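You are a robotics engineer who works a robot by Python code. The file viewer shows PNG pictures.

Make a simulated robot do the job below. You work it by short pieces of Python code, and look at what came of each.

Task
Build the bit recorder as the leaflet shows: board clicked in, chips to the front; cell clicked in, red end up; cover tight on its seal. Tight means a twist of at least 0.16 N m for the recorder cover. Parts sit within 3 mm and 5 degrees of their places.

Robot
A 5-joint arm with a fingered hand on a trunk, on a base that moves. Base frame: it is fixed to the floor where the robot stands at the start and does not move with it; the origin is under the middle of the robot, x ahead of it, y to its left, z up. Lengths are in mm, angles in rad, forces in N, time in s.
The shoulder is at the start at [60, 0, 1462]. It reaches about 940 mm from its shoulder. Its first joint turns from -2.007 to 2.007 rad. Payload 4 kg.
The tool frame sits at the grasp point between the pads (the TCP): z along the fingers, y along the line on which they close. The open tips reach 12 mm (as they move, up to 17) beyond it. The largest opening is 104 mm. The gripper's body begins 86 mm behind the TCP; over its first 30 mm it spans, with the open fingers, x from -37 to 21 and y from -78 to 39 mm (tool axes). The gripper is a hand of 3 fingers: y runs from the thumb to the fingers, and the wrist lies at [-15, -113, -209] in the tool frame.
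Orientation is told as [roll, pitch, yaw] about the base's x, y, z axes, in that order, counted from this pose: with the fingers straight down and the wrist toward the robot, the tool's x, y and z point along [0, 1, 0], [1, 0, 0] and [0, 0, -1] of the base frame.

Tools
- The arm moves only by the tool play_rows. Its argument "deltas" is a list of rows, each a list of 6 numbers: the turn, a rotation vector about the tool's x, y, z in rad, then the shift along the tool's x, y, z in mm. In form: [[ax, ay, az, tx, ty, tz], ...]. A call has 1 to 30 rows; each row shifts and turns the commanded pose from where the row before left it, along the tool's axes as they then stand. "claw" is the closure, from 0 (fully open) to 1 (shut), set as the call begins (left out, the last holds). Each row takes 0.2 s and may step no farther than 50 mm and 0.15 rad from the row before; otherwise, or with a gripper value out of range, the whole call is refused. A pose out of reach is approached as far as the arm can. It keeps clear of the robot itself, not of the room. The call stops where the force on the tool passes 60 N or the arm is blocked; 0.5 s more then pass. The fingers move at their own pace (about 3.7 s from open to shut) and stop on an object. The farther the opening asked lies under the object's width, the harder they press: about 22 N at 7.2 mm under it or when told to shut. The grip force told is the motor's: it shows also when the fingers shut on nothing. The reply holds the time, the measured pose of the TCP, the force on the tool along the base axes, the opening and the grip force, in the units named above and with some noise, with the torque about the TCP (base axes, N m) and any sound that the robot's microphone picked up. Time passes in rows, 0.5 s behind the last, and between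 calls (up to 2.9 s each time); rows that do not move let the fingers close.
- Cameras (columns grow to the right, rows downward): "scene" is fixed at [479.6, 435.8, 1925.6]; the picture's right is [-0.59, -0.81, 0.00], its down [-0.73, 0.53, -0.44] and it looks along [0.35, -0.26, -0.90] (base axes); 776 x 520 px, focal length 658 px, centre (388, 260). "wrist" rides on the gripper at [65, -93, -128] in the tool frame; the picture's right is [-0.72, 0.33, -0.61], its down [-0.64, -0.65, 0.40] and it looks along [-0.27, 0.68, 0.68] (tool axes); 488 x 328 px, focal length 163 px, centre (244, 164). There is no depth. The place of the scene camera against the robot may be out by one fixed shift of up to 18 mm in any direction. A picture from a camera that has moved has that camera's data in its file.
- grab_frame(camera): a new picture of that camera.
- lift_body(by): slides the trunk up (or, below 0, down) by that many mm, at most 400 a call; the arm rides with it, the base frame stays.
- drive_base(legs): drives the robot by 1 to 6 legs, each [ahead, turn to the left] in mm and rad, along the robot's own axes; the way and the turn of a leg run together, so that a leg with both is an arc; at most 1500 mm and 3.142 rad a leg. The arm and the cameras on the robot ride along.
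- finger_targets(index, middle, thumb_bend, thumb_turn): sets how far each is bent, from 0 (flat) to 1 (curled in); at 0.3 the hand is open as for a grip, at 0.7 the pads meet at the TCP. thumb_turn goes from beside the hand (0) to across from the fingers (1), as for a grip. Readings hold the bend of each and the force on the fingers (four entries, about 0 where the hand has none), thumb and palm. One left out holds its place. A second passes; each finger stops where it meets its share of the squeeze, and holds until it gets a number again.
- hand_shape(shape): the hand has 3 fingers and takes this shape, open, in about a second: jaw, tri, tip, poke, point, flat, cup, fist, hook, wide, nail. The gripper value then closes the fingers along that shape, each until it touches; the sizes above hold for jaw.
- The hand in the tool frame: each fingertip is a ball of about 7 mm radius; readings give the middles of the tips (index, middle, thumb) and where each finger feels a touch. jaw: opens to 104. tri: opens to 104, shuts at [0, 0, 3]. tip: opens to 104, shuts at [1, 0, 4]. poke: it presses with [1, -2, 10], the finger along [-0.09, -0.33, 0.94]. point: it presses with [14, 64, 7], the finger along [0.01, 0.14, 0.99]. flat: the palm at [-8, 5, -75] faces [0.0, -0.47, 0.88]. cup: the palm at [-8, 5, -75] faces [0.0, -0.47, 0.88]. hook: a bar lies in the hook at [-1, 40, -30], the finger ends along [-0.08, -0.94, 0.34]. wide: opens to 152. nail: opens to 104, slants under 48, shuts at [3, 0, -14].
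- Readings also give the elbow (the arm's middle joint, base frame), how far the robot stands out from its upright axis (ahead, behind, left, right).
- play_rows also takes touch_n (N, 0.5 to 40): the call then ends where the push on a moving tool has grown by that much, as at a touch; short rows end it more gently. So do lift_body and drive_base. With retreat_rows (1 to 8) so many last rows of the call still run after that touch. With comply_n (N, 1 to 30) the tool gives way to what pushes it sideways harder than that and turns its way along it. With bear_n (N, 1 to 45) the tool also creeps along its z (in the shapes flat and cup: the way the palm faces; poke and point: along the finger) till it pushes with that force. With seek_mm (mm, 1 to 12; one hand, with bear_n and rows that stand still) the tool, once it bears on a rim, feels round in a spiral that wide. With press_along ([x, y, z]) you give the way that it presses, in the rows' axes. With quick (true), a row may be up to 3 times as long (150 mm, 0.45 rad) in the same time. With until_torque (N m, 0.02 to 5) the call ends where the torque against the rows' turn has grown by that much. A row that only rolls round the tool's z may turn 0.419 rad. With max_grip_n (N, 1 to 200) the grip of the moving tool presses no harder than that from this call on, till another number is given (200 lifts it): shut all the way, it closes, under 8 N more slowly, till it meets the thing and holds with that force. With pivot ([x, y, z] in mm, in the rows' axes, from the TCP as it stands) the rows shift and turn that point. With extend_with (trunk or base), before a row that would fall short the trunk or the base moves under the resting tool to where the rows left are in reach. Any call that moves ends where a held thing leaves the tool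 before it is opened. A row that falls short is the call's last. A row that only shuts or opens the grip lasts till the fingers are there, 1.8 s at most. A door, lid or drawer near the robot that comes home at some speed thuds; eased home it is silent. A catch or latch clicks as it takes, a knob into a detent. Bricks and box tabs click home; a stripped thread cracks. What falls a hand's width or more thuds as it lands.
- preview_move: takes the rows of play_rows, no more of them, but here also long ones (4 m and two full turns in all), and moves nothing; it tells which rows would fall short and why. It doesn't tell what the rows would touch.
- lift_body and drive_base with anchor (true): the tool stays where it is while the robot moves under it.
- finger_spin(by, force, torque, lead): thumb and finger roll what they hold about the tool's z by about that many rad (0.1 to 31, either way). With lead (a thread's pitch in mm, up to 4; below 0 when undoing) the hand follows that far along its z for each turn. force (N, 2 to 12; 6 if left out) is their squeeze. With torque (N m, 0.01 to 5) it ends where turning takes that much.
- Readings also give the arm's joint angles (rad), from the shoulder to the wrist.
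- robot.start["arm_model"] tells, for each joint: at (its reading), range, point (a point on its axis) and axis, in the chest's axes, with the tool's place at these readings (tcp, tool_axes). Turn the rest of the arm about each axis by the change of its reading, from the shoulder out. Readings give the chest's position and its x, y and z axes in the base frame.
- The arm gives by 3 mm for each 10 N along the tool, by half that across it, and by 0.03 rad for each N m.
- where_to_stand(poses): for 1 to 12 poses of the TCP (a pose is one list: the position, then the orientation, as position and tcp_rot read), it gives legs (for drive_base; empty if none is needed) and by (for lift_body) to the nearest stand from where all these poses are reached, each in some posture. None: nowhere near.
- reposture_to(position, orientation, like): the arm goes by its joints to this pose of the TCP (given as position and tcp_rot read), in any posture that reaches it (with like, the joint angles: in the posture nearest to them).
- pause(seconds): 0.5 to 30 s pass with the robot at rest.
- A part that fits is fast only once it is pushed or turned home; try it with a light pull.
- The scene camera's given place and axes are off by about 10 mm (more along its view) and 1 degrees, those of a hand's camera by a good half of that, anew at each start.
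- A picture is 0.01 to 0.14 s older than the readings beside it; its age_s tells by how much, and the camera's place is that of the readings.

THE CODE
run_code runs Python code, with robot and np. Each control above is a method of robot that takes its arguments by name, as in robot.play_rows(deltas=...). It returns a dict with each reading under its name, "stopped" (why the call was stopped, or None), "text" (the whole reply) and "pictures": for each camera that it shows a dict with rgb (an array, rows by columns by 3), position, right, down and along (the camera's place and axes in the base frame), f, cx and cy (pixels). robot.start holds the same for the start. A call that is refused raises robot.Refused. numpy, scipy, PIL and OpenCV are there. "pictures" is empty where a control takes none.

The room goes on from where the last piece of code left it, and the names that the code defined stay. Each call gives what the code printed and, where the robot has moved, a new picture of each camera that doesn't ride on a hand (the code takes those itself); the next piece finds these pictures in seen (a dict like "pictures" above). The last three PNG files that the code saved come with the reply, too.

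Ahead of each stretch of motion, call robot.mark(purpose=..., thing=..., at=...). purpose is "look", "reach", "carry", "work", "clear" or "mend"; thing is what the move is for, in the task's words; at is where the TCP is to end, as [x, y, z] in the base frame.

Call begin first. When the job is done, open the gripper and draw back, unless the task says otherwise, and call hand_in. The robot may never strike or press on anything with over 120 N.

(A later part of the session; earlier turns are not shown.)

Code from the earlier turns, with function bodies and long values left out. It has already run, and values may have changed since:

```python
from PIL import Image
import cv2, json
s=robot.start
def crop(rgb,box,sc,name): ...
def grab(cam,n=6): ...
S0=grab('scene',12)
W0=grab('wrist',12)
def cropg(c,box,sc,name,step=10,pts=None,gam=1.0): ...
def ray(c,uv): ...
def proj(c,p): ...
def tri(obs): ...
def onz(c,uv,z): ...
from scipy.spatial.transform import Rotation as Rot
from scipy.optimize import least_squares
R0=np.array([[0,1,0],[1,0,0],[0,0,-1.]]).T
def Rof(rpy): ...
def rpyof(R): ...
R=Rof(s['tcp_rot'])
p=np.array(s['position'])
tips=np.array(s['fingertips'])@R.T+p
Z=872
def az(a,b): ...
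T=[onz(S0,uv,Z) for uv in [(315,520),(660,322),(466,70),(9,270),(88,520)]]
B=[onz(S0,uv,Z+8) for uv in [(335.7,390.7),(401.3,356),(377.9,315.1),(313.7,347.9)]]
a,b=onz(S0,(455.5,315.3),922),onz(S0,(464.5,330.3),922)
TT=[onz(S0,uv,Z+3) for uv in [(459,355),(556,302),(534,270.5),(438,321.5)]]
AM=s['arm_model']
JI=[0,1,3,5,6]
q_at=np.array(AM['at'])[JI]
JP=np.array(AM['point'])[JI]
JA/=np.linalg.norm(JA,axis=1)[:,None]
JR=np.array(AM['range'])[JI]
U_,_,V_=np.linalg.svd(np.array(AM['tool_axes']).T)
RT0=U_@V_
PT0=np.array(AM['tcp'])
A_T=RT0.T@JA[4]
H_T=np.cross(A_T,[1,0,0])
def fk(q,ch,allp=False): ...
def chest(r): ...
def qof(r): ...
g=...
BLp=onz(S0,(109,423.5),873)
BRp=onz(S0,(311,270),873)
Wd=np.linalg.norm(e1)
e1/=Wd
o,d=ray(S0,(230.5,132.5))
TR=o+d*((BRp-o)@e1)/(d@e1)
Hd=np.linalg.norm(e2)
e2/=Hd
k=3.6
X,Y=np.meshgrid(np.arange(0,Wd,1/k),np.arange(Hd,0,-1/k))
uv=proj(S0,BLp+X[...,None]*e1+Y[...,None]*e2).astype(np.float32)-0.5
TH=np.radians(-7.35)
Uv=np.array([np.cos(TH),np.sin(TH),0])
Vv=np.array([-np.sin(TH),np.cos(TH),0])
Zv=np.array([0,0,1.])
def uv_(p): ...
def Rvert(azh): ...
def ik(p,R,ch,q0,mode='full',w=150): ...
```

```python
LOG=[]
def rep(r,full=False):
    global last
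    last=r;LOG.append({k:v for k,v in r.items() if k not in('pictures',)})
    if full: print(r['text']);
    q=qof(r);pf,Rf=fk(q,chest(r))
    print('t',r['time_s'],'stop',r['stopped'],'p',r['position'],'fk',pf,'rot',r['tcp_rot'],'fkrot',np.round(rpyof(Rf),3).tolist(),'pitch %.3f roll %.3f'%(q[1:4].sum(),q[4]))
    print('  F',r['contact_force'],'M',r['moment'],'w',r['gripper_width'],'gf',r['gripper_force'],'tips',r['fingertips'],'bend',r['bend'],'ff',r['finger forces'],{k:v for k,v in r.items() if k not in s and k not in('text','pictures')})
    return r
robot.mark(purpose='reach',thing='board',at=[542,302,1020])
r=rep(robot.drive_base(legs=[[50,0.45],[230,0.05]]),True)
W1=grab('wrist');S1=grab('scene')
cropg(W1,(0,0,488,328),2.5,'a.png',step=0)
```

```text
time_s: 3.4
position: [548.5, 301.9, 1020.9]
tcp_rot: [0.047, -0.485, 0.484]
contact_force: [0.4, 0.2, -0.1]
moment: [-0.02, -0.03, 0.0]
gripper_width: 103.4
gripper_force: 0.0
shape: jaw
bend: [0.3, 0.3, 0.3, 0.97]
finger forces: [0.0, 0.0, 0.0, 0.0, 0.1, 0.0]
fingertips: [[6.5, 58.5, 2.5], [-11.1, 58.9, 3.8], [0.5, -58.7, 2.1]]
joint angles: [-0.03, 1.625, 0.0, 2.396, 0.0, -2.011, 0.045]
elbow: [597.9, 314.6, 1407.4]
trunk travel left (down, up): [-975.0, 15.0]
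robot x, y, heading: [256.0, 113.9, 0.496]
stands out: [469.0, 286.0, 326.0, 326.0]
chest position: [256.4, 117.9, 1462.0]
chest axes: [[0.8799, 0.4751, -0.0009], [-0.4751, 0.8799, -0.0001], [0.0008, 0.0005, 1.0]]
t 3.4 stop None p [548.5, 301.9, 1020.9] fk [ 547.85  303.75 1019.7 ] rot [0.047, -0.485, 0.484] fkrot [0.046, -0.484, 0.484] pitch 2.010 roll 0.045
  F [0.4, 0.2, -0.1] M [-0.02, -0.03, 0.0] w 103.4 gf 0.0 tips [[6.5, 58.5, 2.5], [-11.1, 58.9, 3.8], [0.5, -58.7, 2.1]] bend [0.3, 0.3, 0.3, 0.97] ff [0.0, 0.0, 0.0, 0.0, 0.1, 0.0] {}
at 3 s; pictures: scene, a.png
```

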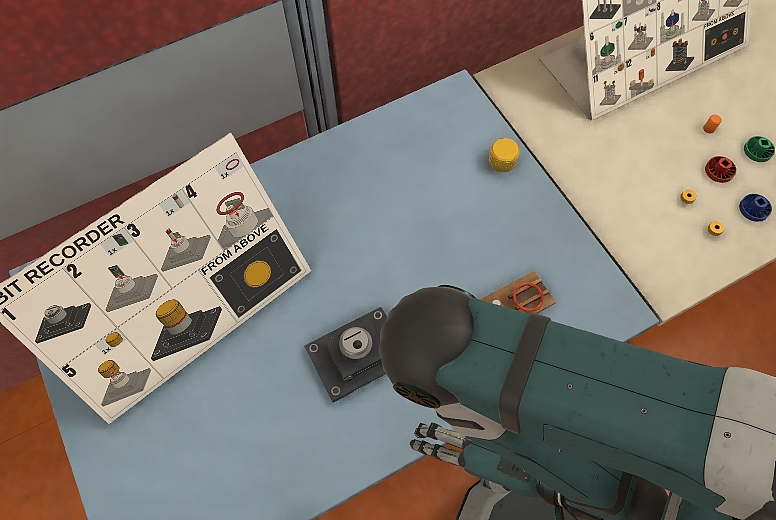

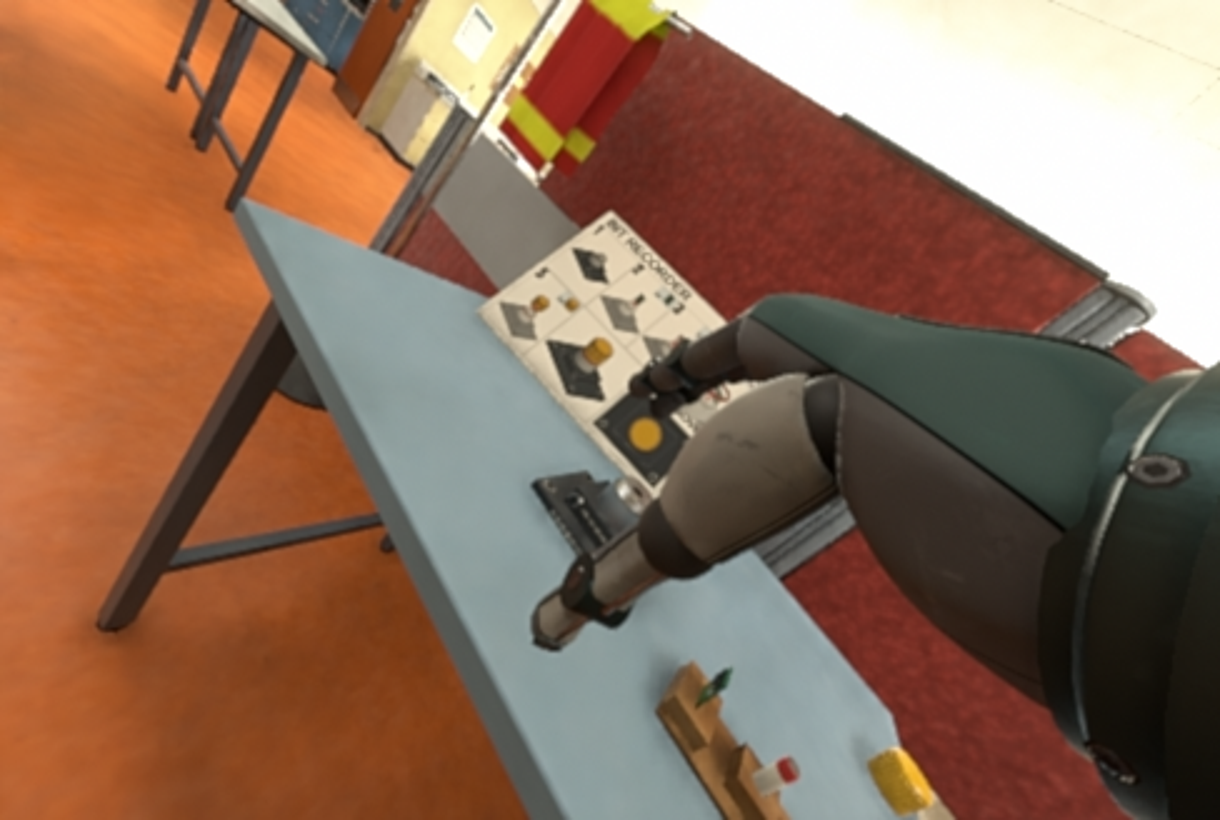

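```python
CH=chest(last)
def ikpr(p,pitch,roll,q0=None,ch=None):
    ch=ch or CH
    q0=qof(last) if q0 is None else q0
    def mk(x): return np.array([x[0],x[1],x[2],pitch-x[1]-x[2],roll])
    r=least_squares(lambda x:fk(mk(x),ch)[0]-p,np.clip(q0[:3],JR[:3,0]+1e-4,JR[:3,1]-1e-4),bounds=(JR[:3,0],JR[:3,1]))
    assert np.linalg.norm(r.fun)<0.05,('unreachable',p,r.fun)
    return mk(r.x)
def st_of_q(q): return np.r_[fk(q,CH)[0],q[1:4].sum(),q[4]]
def pose_of(st): return fk(ikpr(st[:3],st[3],st[4]),CH)
def st_of_pose(p,R,mode='full'):
    q,e1,e2=ik(np.array(p,float),R,CH,np.array([0.5,1.4,1.6,0,0.3]),mode)
    assert e1<0.05 and e2<0.02,(e1,e2)
    return np.r_[p,q[1:4].sum(),q[4]]
from scipy.interpolate import PchipInterpolator, BSpline
def path(sts,n,ease=True):
    # clamped B-spline over control states
    C=np.array(sts,float);k=min(len(C)-1,2)
    kn=np.r_[[0]*k,np.linspace(0,1,len(C)-k+1),[1]*k]
    D=BSpline(kn,C,k)(np.linspace(0,1,600))
    L=np.r_[0,np.cumsum(np.linalg.norm(np.diff(D,axis=0)*[1,1,1,250,250],axis=1))];L/=max(L[-1],1e-9)
    t=np.linspace(0,1,n+1)
    if ease and n>2:
        tt=np.linspace(0,1,400);v=np.clip(np.minimum(tt,1-tt)/0.25,0.05,1);cs=np.cumsum(v);cs=(cs-cs[0])/(cs[-1]-cs[0]);t=np.interp(t,tt,cs)
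    return np.array([np.interp(t,L,D[:,j]) for j in range(5)]).T
def rows_of(P):
    rows=[];q=None;prev=None
    for st in P:
        q=ikpr(st[:3],st[3],st[4],q);p,R=fk(q,CH)
        if prev is not None:
            rows.append(np.r_[Rot.from_matrix(prev[1].T@R).as_rotvec(),prev[1].T@(p-prev[0])].tolist())
        prev=(p,R)
    return rows
def mx(rows):
    a=np.array(rows);return np.linalg.norm(a[:,:3],axis=1).max(),np.linalg.norm(a[:,3:],axis=1).max()
qq=(qof(last)+q_at)/2; qq[3]=-2.007
CMD=st_of_q(qq);print(CMD)
for nm,a,b,c_ in [('celltop',(496.4,303.4),(212.8,145),(317,305.5)),('boardtop',(460,322.5),(196.3,130),(292,270))]:
    print(nm,*tri([(S0,a),(W0,b),(W1,c_)]),*tri([(W0,b),(W1,c_)]))
goal=st_of_pose([712,128,972],Rvert(TH-np.pi/2));print(goal)
mid=(CMD+goal)/2;mid[2]=1025
rows=rows_of(path([CMD,mid,goal],20));print(mx(rows))
print(robot.preview_move(deltas=rows)['text'])
cropg(W1,(200,170,390,328),7,'a.png')
```

```text
[ 547.5   303.55 1019.34    2.01    0.05]
celltop [710.32  64.97 916.2 ] [14.77  3.01 12.04] [725.67  68.08 908.55] [2.09 2.09]
boardtop [717.13 134.42 918.86] [13.62  2.14 11.73] [734.92 138.76 910.22] [1.62 1.62]
[712.   128.   972.     3.14   1.57]
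(np.float64(0.16452024608773466), np.float64(16.845537486051867))
every row is in reach
fingertips at the last pose, as now bent (base frame): [[713.0, 83.0, 936.0], [696.0, 85.0, 934.0], [718.0, 175.0, 1007.0]]
at 3 s; pictures: scene, a.png
```

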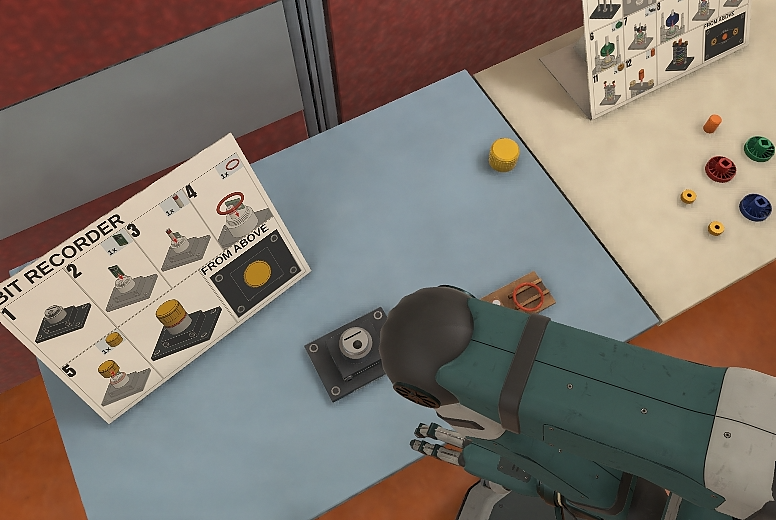

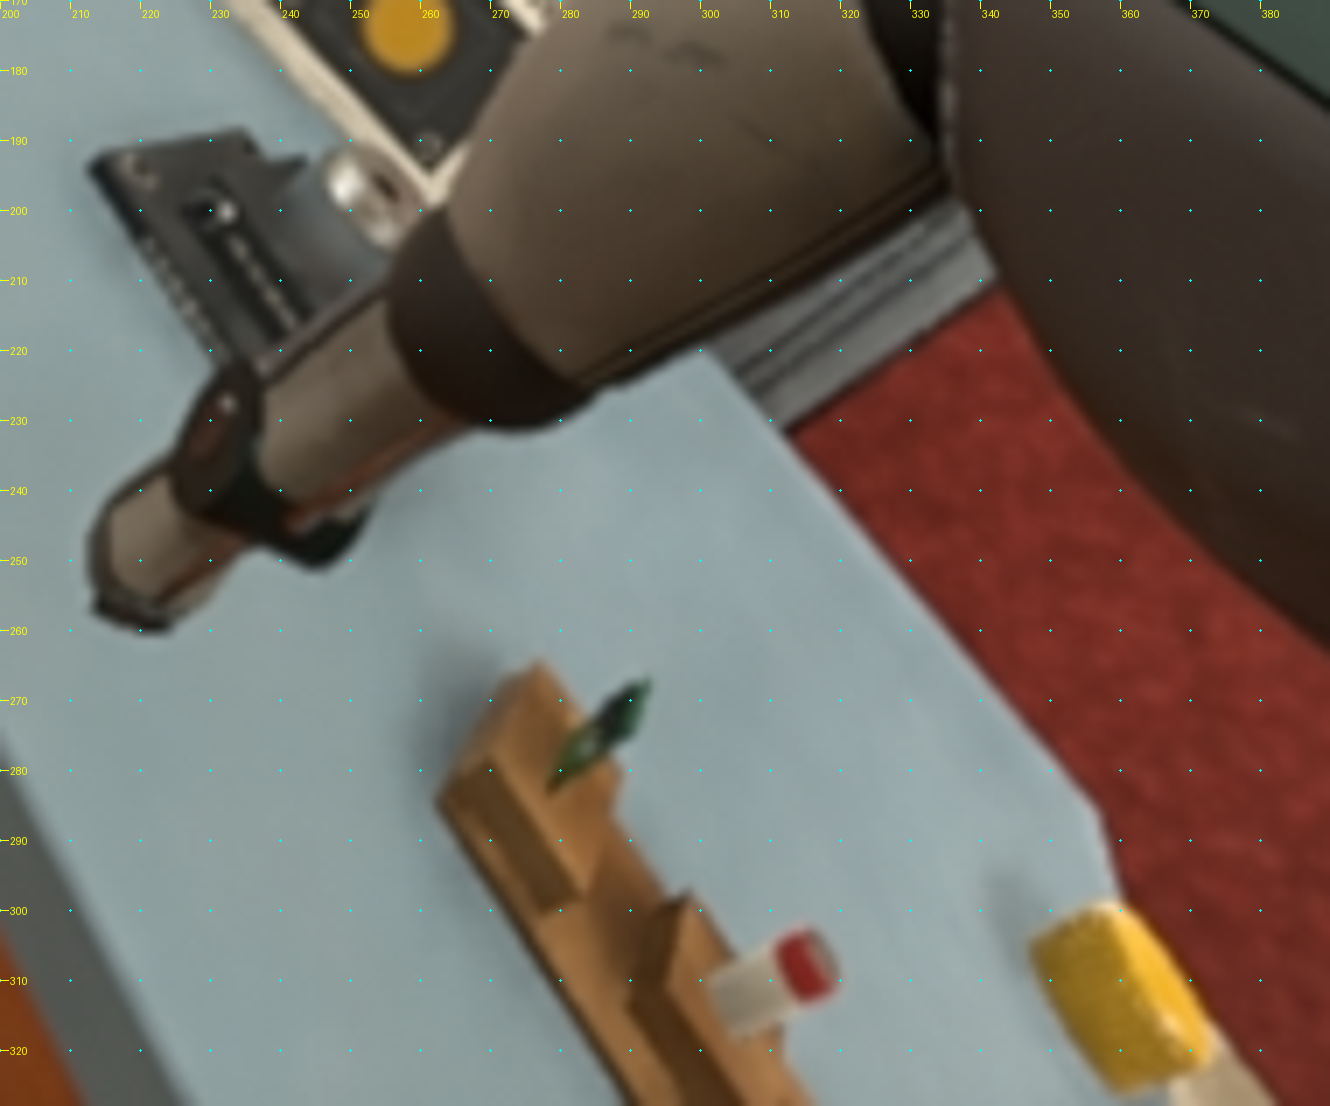

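```python
def go(ctrl,n,ease=True,extra=0,**kw):
    global CMD
    P=path([CMD]+list(ctrl),n,ease);rows=rows_of(P)+[[0]*6]*extra
    m=mx(rows);assert m[0]<=0.15 and m[1]<=50,m
    r=rep(robot.play_rows(deltas=rows,**kw))
    CMD=P[-1].copy() if r['stopped'] is None else st_of_q(qof(r))
    print('  cmd',CMD)
    return r
VIEWS={}
def snap(name,n=6):
    w=grab('wrist',n);sc=grab('scene',n)
    VIEWS[name]=dict(w=w,s=sc,r={k:v for k,v in last.items() if k!='pictures'},cmd=CMD.copy())
    return w,sc
VIEWS['0']=dict(w=W0,s=S0,r=s,cmd=None);VIEWS['1']=dict(w=W1,s=S1,r=LOG[-1],cmd=None)
goal=st_of_pose([726,136,975],Rvert(TH-np.pi/2))
mid=(CMD+goal)/2;mid[2]=1025
robot.mark(purpose='reach',thing='board',at=goal[:3].tolist())
r=go([mid,goal],24,claw=0.65)
print(r['text'])
w,sc=snap('2')
cropg(w,(0,0,488,328),2.8,'a.png',step=0)
```

```text
t 8.7 stop None p [725.6, 133.4, 976.4] fk [725.27 134.67 976.82] rot [0.004, 0.645, -1.694] fkrot [0.004, 0.646, -1.694] pitch 3.138 roll 1.588
  F [0.0, 0.6, -0.4] M [0.0, 0.02, 0.01] w 37.1 gf 0.1 tips [[6.7, 24.3, 3.4], [-11.1, 25.1, 3.7], [-0.2, -27.0, 2.5]] bend [0.56, 0.56, 0.56, 1.0] ff [0.1, 0.0, 0.0, 0.0, 0.0, 0.1] {"joints allow a turn about the tool's z of": [0.0, -0.175]}
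  cmd [726.   136.   975.     3.14   1.59]
time_s: 8.7
position: [725.6, 133.4, 976.4]
tcp_rot: [0.004, 0.645, -1.694]
contact_force: [0.0, 0.6, -0.4]
moment: [0.0, 0.02, 0.01]
gripper_width: 37.1
gripper_force: 0.1
shape: jaw
bend: [0.56, 0.56, 0.56, 1.0]
finger forces: [0.1, 0.0, 0.0, 0.0, 0.0, 0.1]
fingertips: [[6.7, 24.3, 3.4], [-11.1, 25.1, 3.7], [-0.2, -27.0, 2.5]]
joint angles: [0.604, 1.168, 0.0, 1.874, 0.0, 0.096, 1.588]
elbow: [634.9, 106.9, 1562.1]
joints allow a turn about the tool's z of: [0.0, -0.175]
trunk travel left (down, up): [-975.0, 15.0]
robot x, y, heading: [255.9, 113.8, 0.496]
stands out: [493.0, 286.0, 326.0, 326.0]
chest position: [255.3, 116.6, 1462.7]
chest axes: [[0.8799, 0.4751, 0.0], [-0.4751, 0.8799, 0.0001], [0.0, -0.0001, 1.0]]
at 9 s; pictures: scene, a.png
```

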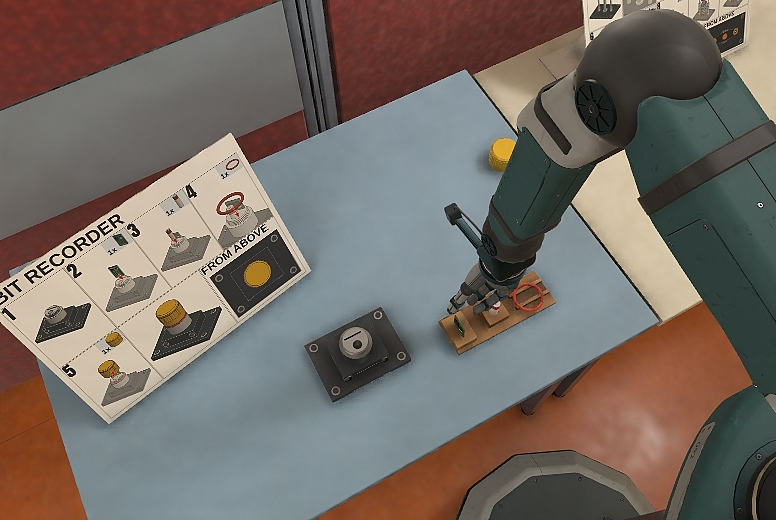

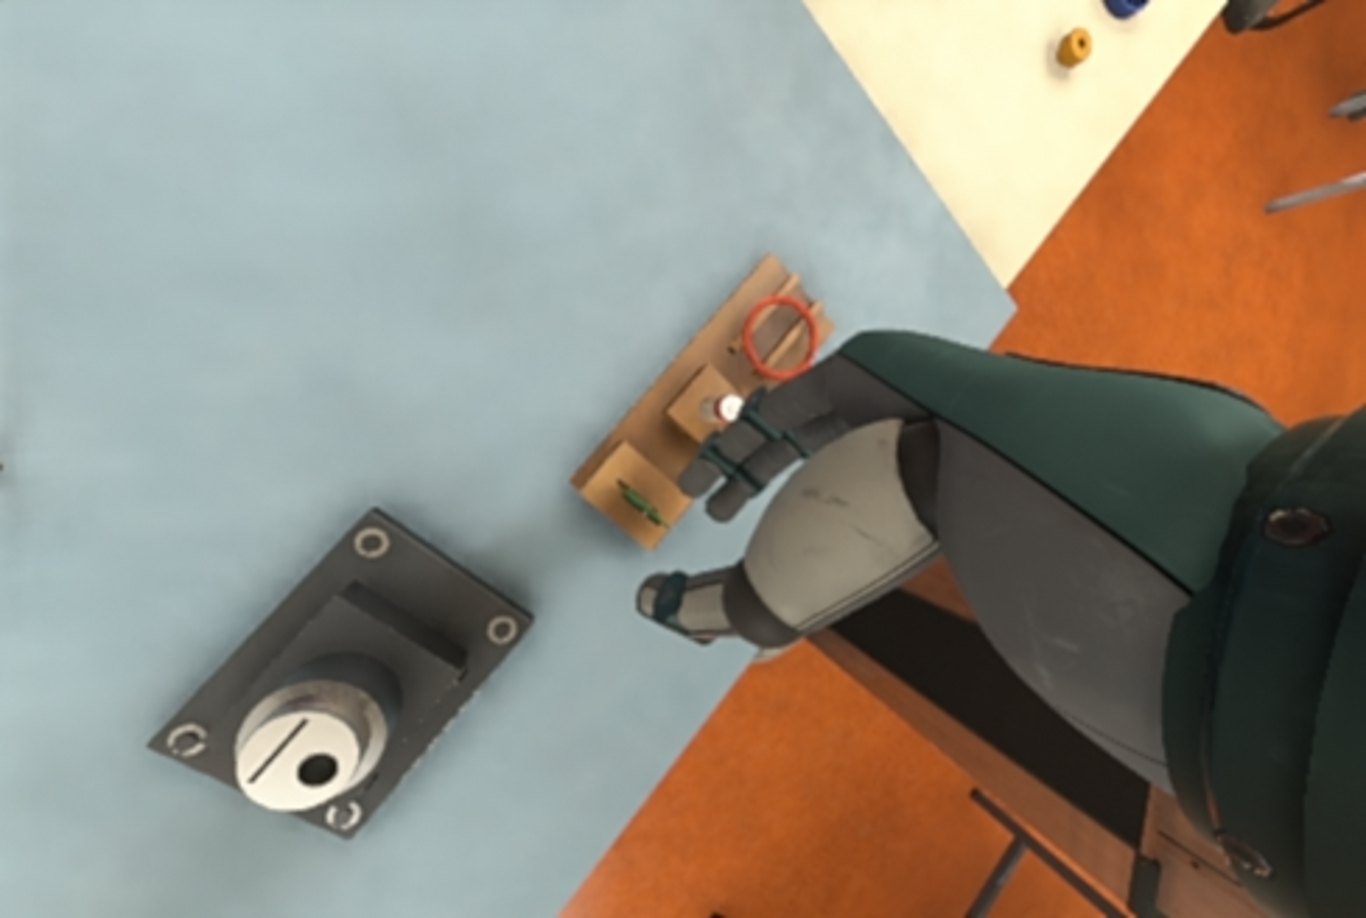

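```python
cropg(w,(45,175,200,305),8,'a.png')
cropg(w,(195,82,305,235),8,'b.png')
cropg(sc,(432,255,532,345),11,'c.png')
```

```text
at 9 s; pictures: a.png, b.png, c.png
```

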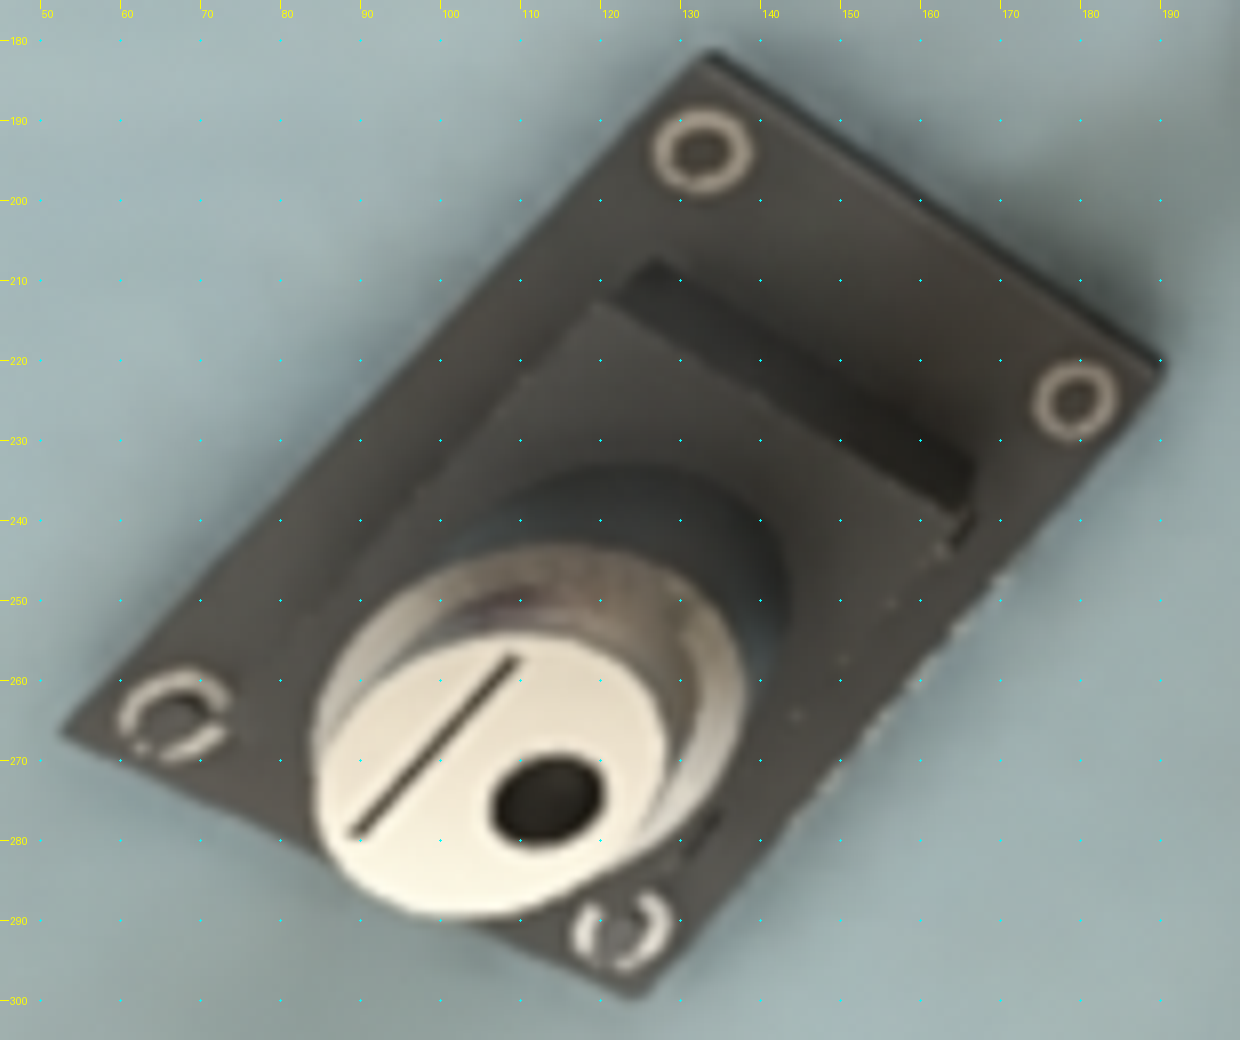

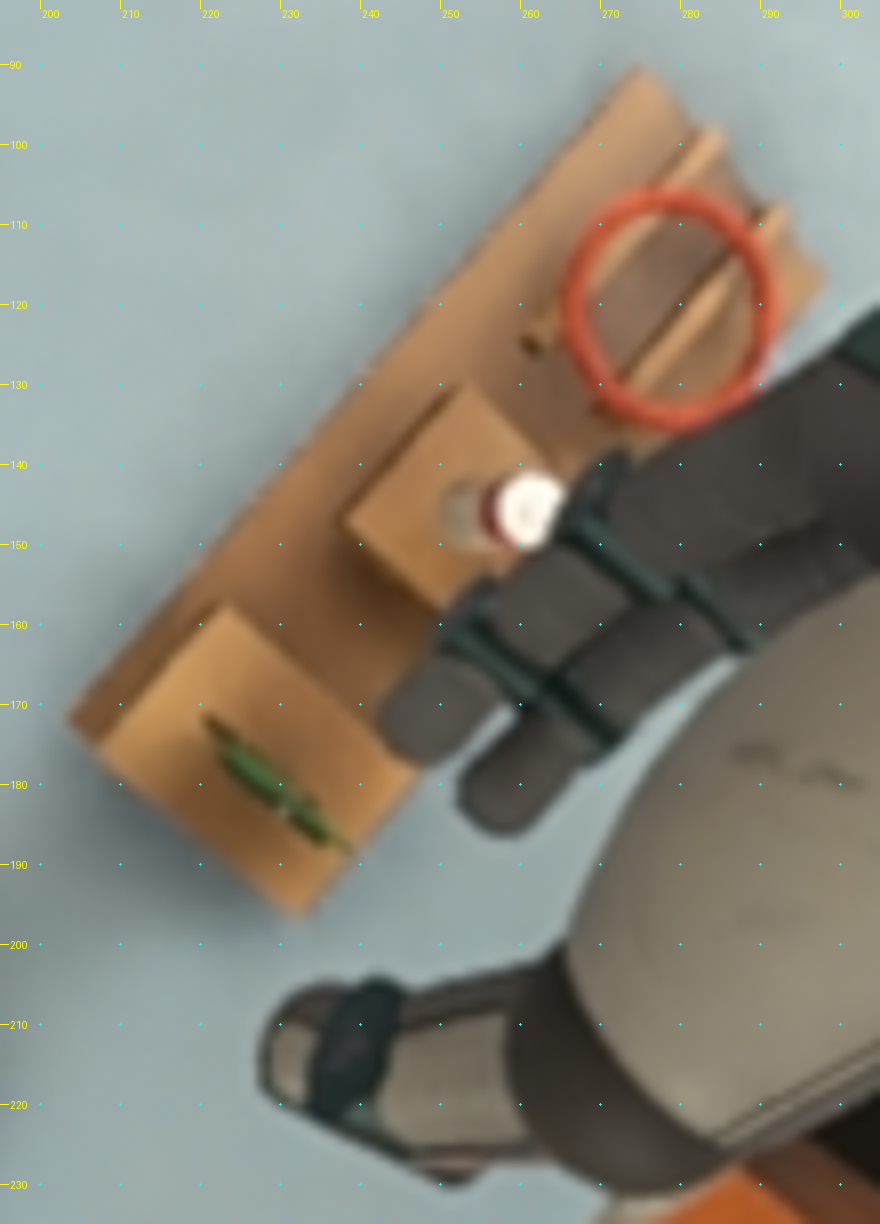

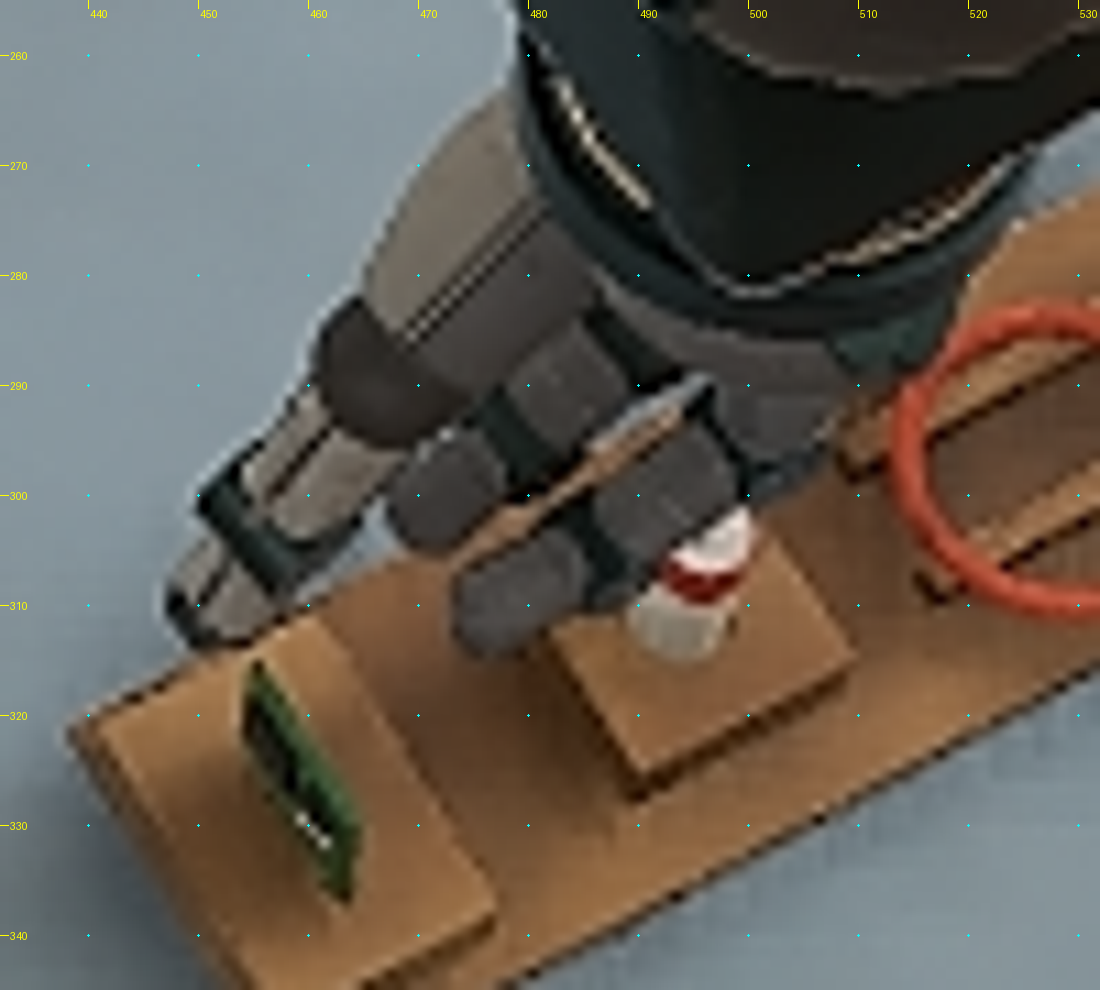

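```python
def toolpose(r):
    pf,Rf=fk(qof(r),chest(r));Rr=Rof(r['tcp_rot'])
    return (pf+2*np.array(r['position']))/3,Rot.from_matrix([Rf,Rr]).mean().as_matrix()
def camR(c):
    U,_,V=np.linalg.svd(np.array([c['right'],c['down'],c['along']]).T);return U@V
for k,v in VIEWS.items():
    R=Rof(v['r']['tcp_rot']);print(R.T@(v['w']['position']-v['r']['position']),(R.T@camR(v['w']))[:,2]*100)
R=Rof(s['tcp_rot']);WC_p=R.T@(W0['position']-s['position']);WC_R=R.T@camR(W0)
OBS={
'bFL':{'S':(335.7,390.7),'2':(122.7,291.2),'1':(219.7,194.2)},
'bFR':{'S':(401.3,356),'2':(179.4,225.1)},
'bBR':{'S':(377.9,315.1),'2':(132.8,193.8)},
'bBL':{'S':(313.7,347.9),'2':(66.9,264.4)},
'slotL':{'S':(344,340),'2':(89.2,279.8)},'slotR':{'S':(361,331.3),'2':(109.7,256.9)},
'hole':{'S':(357.4,344.5),'2':(113.5,275.2),'1':(254.3,197)},
'celltop':{'S':(496.4,303.4),'2':(261.4,145.8),'1':(317.5,306.5),'0':(212.8,145)},
'ring':{'S':(528.3,296.8),'2':(278.6,120.6),'0':(220.8,167.3)},
'tBL':{'S':(438,321.3),'2':(203,171.8)},'tBR':{'S':(534.3,270.3),'2':(275.3,89.5)},'tFR':{'S':(556,301.5),'2':(298.5,116.5),'0':(226.3,180.8)},
'tFLb':{'S':(459,355.3),'0':(177.5,140),'1':(262,284.5)},
'hBL':{'S':(440.7,321.5),'2':(207.3,176),'1':(277.5,264)},'hBR':{'S':(460.3,310.7),'2':(223.3,157.3),'1':(289,280)},
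'hFL':{'S':(457.3,348.5),'2':(232.7,197),'1':(270.5,277.5),'0':(182.5,135.3)},'hFR':{'S':(477.3,337.7),'1':(283.5,297.5),'0':(193,143.5)},
'cBL':{'S':(478,306.5),'2':(238,147)},'cFL':{'S':(490.5,325),'1':(298.5,297.5)},
'boardN':{'S':(464.6,330.5),'2':(239,188.5)},'boardF':{'S':(455.6,315.2),'1':(293,267)},
'TFR':{'S':(660,322),'2':(363,109.5)},'TBR':{'S':(466,70),'1':(356.5,285)},
'lBR':{'S':(311,270),'0':(180.5,107.5),'1':(261.5,199.5)},'lBL':{'S':(109,423.5),'0':(82,27.5),'1':(191.3,124)},'lTR':{'S':(230.5,132.5),'0':(219.5,61)},
'pFLb':{'S':(332.8,402.5),'0':(126,88.8),'1':(212.3,193.7)},'pFRb':{'S':(411.3,360.7),'0':(164,121.7),'2':(191,219.8)},
'spacer':{'S':(716.5,228),'2':(385.5,15.3)},
'cover':{'S':(504,155),'0':(253.3,165),'1':(360,312.5)},
}
TIPOBS=[('2','w',0,(248,172.3)),('2','w',1,(257.5,181.2)),('2','w',2,(236,213.8)),('2','s',0,(471.5,300.8)),('2','s',1,(477.5,310.3)),('2','s',2,(452.3,308.8)),
('0','s',0,(684.5,426.5)),('0','s',1,(692,418)),('0','s',2,(730,496.3)),('0','w',2,(222.5,249))]
SAMEZ=[['bFL','bFR','bBR','bBL'],['slotL','slotR','hole'],['tBL','tBR','tFR'],['hBL','hBR','hFL','hFR'],['cBL','cFL'],['boardN','boardF'],['TFR','TBR','tFLb','pFLb','pFRb']]
def mkcam(p,R,c,k1=0,fs=1): return dict(position=p,right=R[:,0],down=R[:,1],along=R[:,2],f=c['f']*fs,cx=c['cx'],cy=c['cy'],k1=k1,rgb=c.get('rgb'))
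def proj(c,p):
    q=np.asarray(p,float)-c['position']; z=q@c['along'];x=(q@c['right'])/z;y=(q@c['down'])/z;g=1+c.get('k1',0)*(x*x+y*y)
    return np.stack([c['cx']+c['f']*x*g,c['cy']+c['f']*y*g],-1)
def ray(c,uv):
    xd=(uv[0]-c['cx'])/c['f'];yd=(uv[1]-c['cy'])/c['f'];x,y=xd,yd
    for i in range(8): g=1+c.get('k1',0)*(x*x+y*y);x,y=xd/g,yd/g
    d=c['along']+c['right']*x+c['down']*y
    return np.array(c['position'],float),d/np.linalg.norm(d)
def BA(dist=1e-5,verbose=True):
    global CS,CW,TP,L,WCp,WCR
    vs=list(VIEWS);ns=list(OBS);tp0={k:toolpose(VIEWS[k]['r']) for k in vs};RS=camR(S0)
    def unpack(x):
        cs=mkcam(S0['position']+x[:3],Rot.from_rotvec(x[3:6]/1e3).as_matrix()@RS,S0,x[12]/1e3)
        wp=WC_p+x[6:9];wR=Rot.from_rotvec(x[9:12]/1e3).as_matrix()@WC_R;cw={};tp={}
        for i,k in enumerate(vs):
            d=x[14+6*i:20+6*i];p=tp0[k][0]+d[:3];R=Rot.from_rotvec(d[3:]/1e3).as_matrix()@tp0[k][1];tp[k]=(p,R)
            cw[k]=mkcam(p+R@wp,R@wR,VIEWS[k]['w'],x[13]/1e3)
        return cs,cw,tp,dict(zip(ns,x[14+6*len(vs):].reshape(-1,3))),wp,wR
    def f(x,lab=False):
        cs,cw,tp,Lm,_,_=unpack(x);res=[x[:3]/14,x[3:6]/15,x[6:9]/5,x[9:12]/9,x[12:14]/1e3/dist,x[14:14+6*len(vs)]/np.tile([0.9]*3+[1.5]*3,len(vs))];out=[]
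        for n in ns:
            for k,uv in OBS[n].items():
                e=proj(cs if k=='S' else cw[k],Lm[n])-uv;res.append(e/0.4);out.append((n,k,e))
        for k,c,i,uv in TIPOBS:
            e=proj(cs if c=='s' else cw[k],tp[k][0]+tp[k][1]@np.array(VIEWS[k]['r']['fingertips'][i]))-uv;res.append(e/0.6);out.append(('tip%d'%i,k+c,e))
        for g in SAMEZ:
            z=np.array([Lm[n][2] for n in g]);res.append((z-z.mean())/0.2)
        return out if lab else np.concatenate(res)
    x0=np.r_[np.zeros(14+6*len(vs)),np.concatenate([tri([(S0 if k=='S' else VIEWS[k]['w'],uv) for k,uv in OBS[n].items()])[0] for n in ns])]
    r_=least_squares(f,x0);r_=least_squares(f,r_.x,loss='soft_l1',f_scale=1.5,max_nfev=25)
    CS,CW,TP,L,WCp,WCR=unpack(r_.x)
    print('cost',r_.cost,'x',r_.x[:14]);print(r_.x[14:14+6*len(vs)].reshape(-1,6))
    for n,k,e in f(r_.x,True):
        if np.linalg.norm(e)>0.9: print(' res',n,k,e)
    if verbose:
        for n in ns: print(n,L[n])
BA(0.05,False);BA()
```

```text
[  64.69  -91.3  -128.31] [-27.05  68.4   67.75]
[  66.44  -93.39 -127.85] [-26.86  68.26  67.97]
[  65.38  -93.09 -128.55] [-26.74  68.31  67.96]
cost 85.42424349797687 x [-5.16  8.75 10.48 14.29 -9.93 -3.54  3.21 -7.15  1.68  8.07 -5.53  3.31  3.14 -1.66]
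[[ 1.14  0.13 -0.16 -0.7   0.05  0.54]
 [-0.32 -0.31  0.03 -0.61  0.18  0.25]
 [-0.59  0.14  0.08 -0.2   0.3  -1.34]]
 res cBL S [-0.6  -3.64]
 res cBL 2 [1.58 0.45]
 res cFL S [-4.52 -0.07]
 res cFL 1 [-0.09  2.99]
 res TFR 2 [0.98 0.54]
 res lBR 1 [-0.02  1.59]
 res tip0 2s [-0.92  0.18]
 res tip1 0s [0.86 0.46]
 res tip2 0w [-0.34 -1.99]
cost 85.91087564106671 x [-4.58  7.69  9.44 14.98 -9.68 -3.68  3.25 -7.2   1.54  8.31 -5.52  3.4   0.   -0.  ]
[[ 1.16  0.14 -0.11 -0.6   0.01  0.94]
 [-0.3  -0.33  0.03 -0.71  0.17 -0.09]
 [-0.63  0.15  0.04 -0.16  0.3  -1.33]]
 res cBL S [-0.6  -3.72]
 res cBL 2 [1.58 0.45]
 res cFL S [-4.56 -0.07]
 res cFL 1 [-0.09  2.92]
 res TFR 2 [1.06 0.57]
 res lBR 1 [-0.03  1.56]
 res tip0 2s [-0.93  0.18]
 res tip1 0s [0.93 0.48]
 res tip2 0w [-0.35 -2.03]
bFL [763.12 363.85 863.42]
bFR [746.12 241.15 863.43]
bBR [829.39 229.45 863.42]
bBL [846.41 352.16 863.41]
slotL [807.29 310.72 923.95]
slotR [803.12 280.38 923.96]
hole [788.34 297.97 923.92]
celltop [713.9   66.03 904.76]
ring [699.21  -0.57 866.69]
tBL [760.52 150.15 856.12]
tBR [733.63 -47.88 856.15]
tFR [665.58 -38.08 856.15]
tFLb [691.55 159.21 851.97]
hBL [753.   150.9  872.12]
hBR [748.36 112.01 872.13]
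hFL [698.14 158.63 872.18]
hFR [693.27 119.43 872.14]
cBL [737.91  85.42 890.03]
cFL [698.45  99.49 890.13]
boardN [708.3  139.23 905.71]
boardF [738.29 134.23 905.68]
TFR [ 532.25 -158.83  851.92]
TBR [1172.28 -246.5   851.97]
lBR [975.76 274.54 854.83]
lBL [941.47 692.45 855.98]
lTR [1124.24  286.42 1114.87]
pFLb [752.79 377.67 852.01]
pFRb [732.36 230.17 851.99]
spacer [ 601.33 -389.92  836.32]
cover [ 949.92 -159.68  870.79]
at 9 s; pictures: none, as the robot has not moved
```

```python
OBS['cBL']['1']=(298.5,297.5);OBS.pop('cFL');SAMEZ.remove(['cBL','cFL']);TIPOBS.pop()
OBS['lBR'].pop('1')
robot.mark(purpose='reach',thing='board',at=[725,130,890])
r=rep(robot.finger_targets(index=0.77,middle=0.77,thumb_bend=0.5),True)
t=np.array(r['fingertips']);print('x,h,a',np.c_[t[:,0],t@H_T,t@A_T])
w,sc=snap('3')
cropg(w,(195,130,305,245),9,'b.png')
cropg(sc,(432,255,532,345),11,'c.png')
```

```text
time_s: 10.0
position: [725.6, 133.5, 976.3]
tcp_rot: [0.004, 0.645, -1.694]
contact_force: [-0.2, -0.1, -0.3]
mean force: [-0.3, 0.08, -0.09]
moment: [-0.04, 0.0, 0.0]
gripper_width: 13.2
gripper_force: 0.1
shape: fingers
bend: [0.77, 0.77, 0.58, 1.0]
finger forces: [0.0, 0.0, 0.1, 0.0, 0.1, 0.1]
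fingertips: [[5.0, -8.0, -6.9], [-10.2, -6.2, -9.0], [-1.4, -33.4, 3.0]]
joint angles: [0.604, 1.169, 0.0, 1.873, 0.0, 0.096, 1.588]
elbow: [634.9, 106.9, 1562.1]
trunk travel left (down, up): [-975.0, 15.0]
robot x, y, heading: [255.9, 113.8, 0.496]
stands out: [493.0, 286.0, 326.0, 326.0]
chest position: [255.3, 116.7, 1462.7]
chest axes: [[0.8799, 0.4751, 0.0], [-0.4751, 0.8799, 0.0], [0.0, 0.0, 1.0]]
t 10.0 stop None p [725.6, 133.5, 976.3] fk [725.38 134.72 976.5 ] rot [0.004, 0.645, -1.694] fkrot [0.004, 0.646, -1.694] pitch 3.138 roll 1.588
  F [-0.2, -0.1, -0.3] M [-0.04, 0.0, 0.0] w 13.2 gf 0.1 tips [[5.0, -8.0, -6.9], [-10.2, -6.2, -9.0], [-1.4, -33.4, 3.0]] bend [0.77, 0.77, 0.58, 1.0] ff [0.0, 0.0, 0.1, 0.0, 0.1, 0.1] {'mean force': [-0.3, 0.08, -0.09]}
x,h,a [[  5.    -2.24 -10.32]
 [-10.2    0.46 -10.92]
 [ -1.4  -28.48 -17.7 ]]
at 10 s; pictures: scene, b.png, c.png
```

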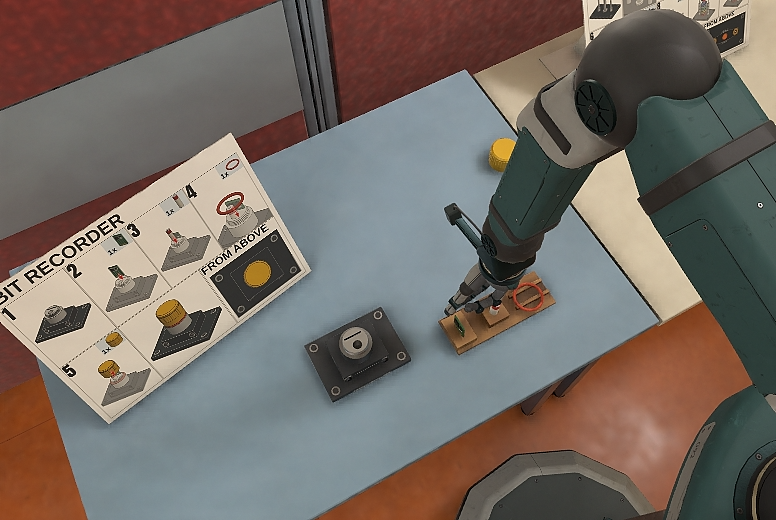

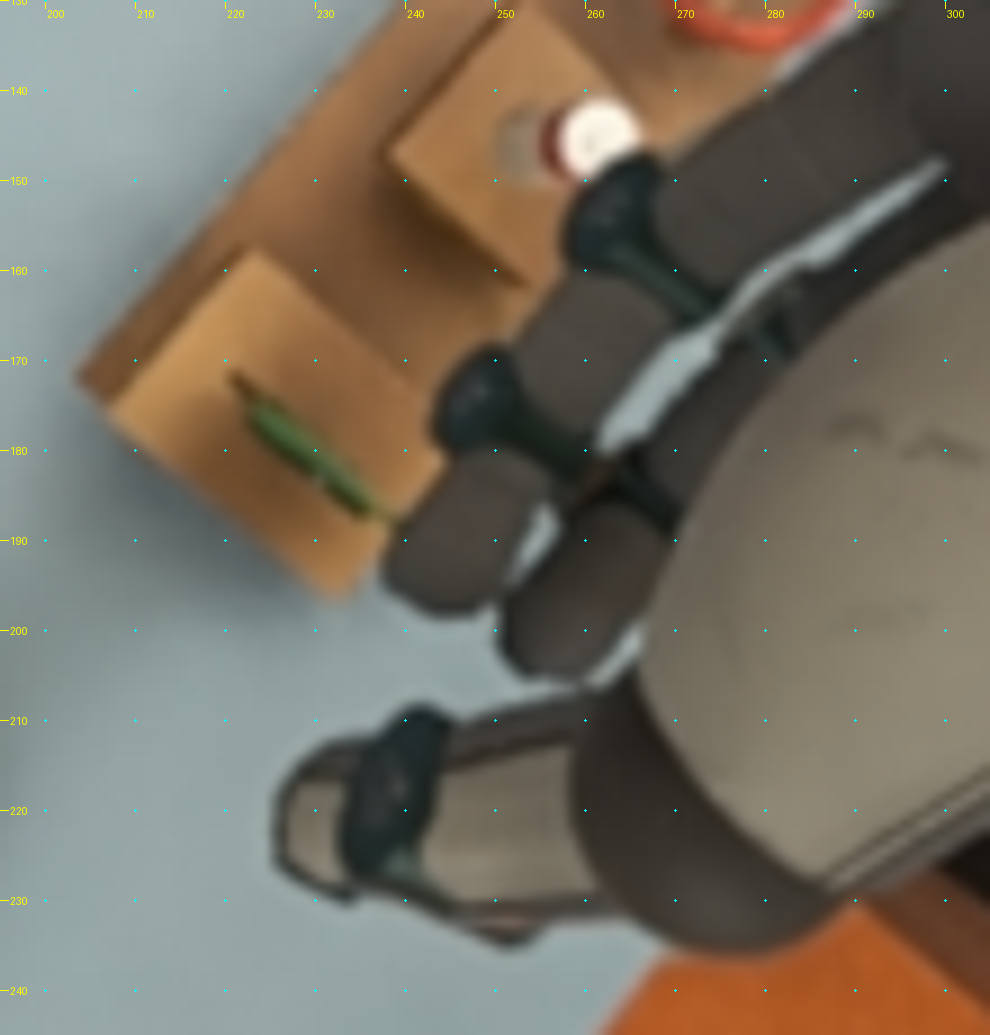

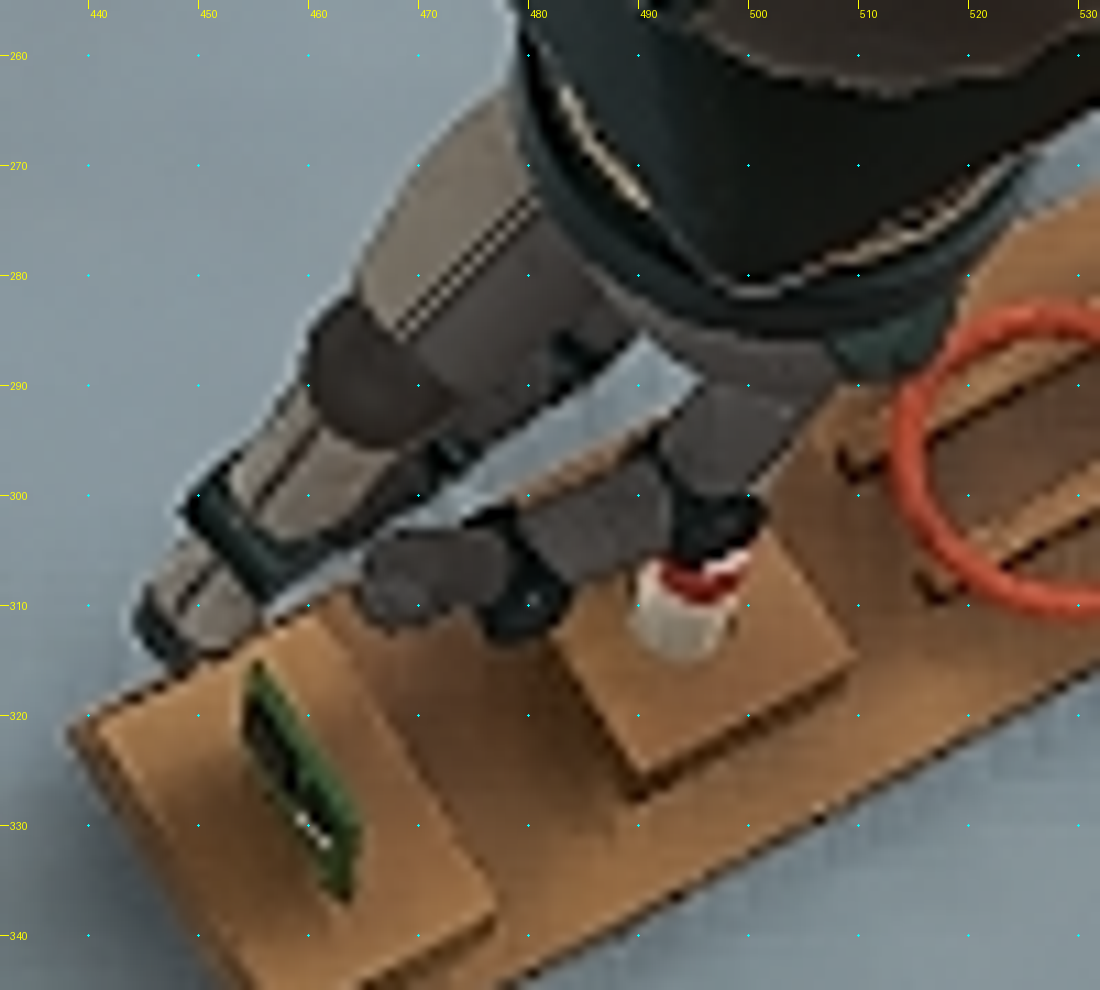

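```python
VIEWS.pop('3'); 
w3=mkcam(CW['2']['position'],camR(CW['2']),w); tp=TP['2']
def xha(p,tp): t=tp[1].T@(np.asarray(p)-tp[0]);return np.array([t[0],t@H_T,t@A_T])
for nm,a,b in [('midtip',(468.7,307.8),(258,198.3)),('midDIP',(479,307.5),(266,186)),('midPIP',(496,300),(281,167)),('thumb',(449.3,310.3),(234,221))]:
    p_,e=tri([(CS,a),(w3,b)]);print(nm,xha(p_,tp),e)
TH=np.radians(-7.85); Uv=np.array([np.cos(TH),np.sin(TH),0]); Vv=np.array([-np.sin(TH),np.cos(TH),0])
XHA=np.array([[1,0,0],H_T,A_T]).T   # xha -> tool
al=np.radians(8);n_=np.array([np.sin(al),np.cos(al),0]);s_=np.array([np.cos(al),-np.sin(al),0])
ix=np.array([5,-2.24,0])
Gtop=n_*(ix@n_-8.5)+s_*(-0.5)+np.array([0,0,-17.3]);print(Gtop)
Rg=Rvert(TH-np.pi/2-al)
btop=(L['boardN']+L['boardF'])/2
pg=btop-Rg@XHA@Gtop;print(pg)
g1=st_of_pose(pg+[0,0,27]-2*Vv,Rg)
robot.mark(purpose='reach',thing='board',at=pg.tolist())
r=go([g1],8,max_grip_n=12)
w,sc=snap('4')
cropg(w,(0,190,170,328),7,'a.png')
cropg(w,(185,60,325,245),7,'b.png')
cropg(sc,(432,275,532,365),11,'c.png')
```

```text
midtip [ -9.87   1.09 -10.3 ] [0.52 0.52]
midDIP [-14.08  17.79   0.28] [0.09 0.09]
midPIP [-15.77  47.13   2.8 ] [1.45 1.45]
thumb [ -1.03 -29.25 -17.62] [0.33 0.33]
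[ -1.89  -9.86 -17.3 ]
[722.42 126.73 888.39]
t 11.8 stop None p [722.2, 123.7, 916.1] fk [723.01 124.76 916.52] rot [-0.001, 0.646, -1.843] fkrot [-0.001, 0.646, -1.845] pitch 3.142 roll 1.717
  F [-0.5, 0.0, 0.3] M [0.03, -0.02, -0.02] w 16.1 gf 0.0 tips [[5.0, -8.0, -6.9], [-10.2, -6.2, -9.0], [-0.5, -36.2, 3.7]] bend [0.77, 0.77, 0.57, 1.0] ff [0.0, 0.1, 0.1, 0.0, 0.0, 0.0] {"joints allow a turn about the tool's z of": [0.0, -0.349]}
  cmd [722.15 124.75 915.39   3.14   1.72]
at 12 s; pictures: scene, a.png, b.png, c.png
```

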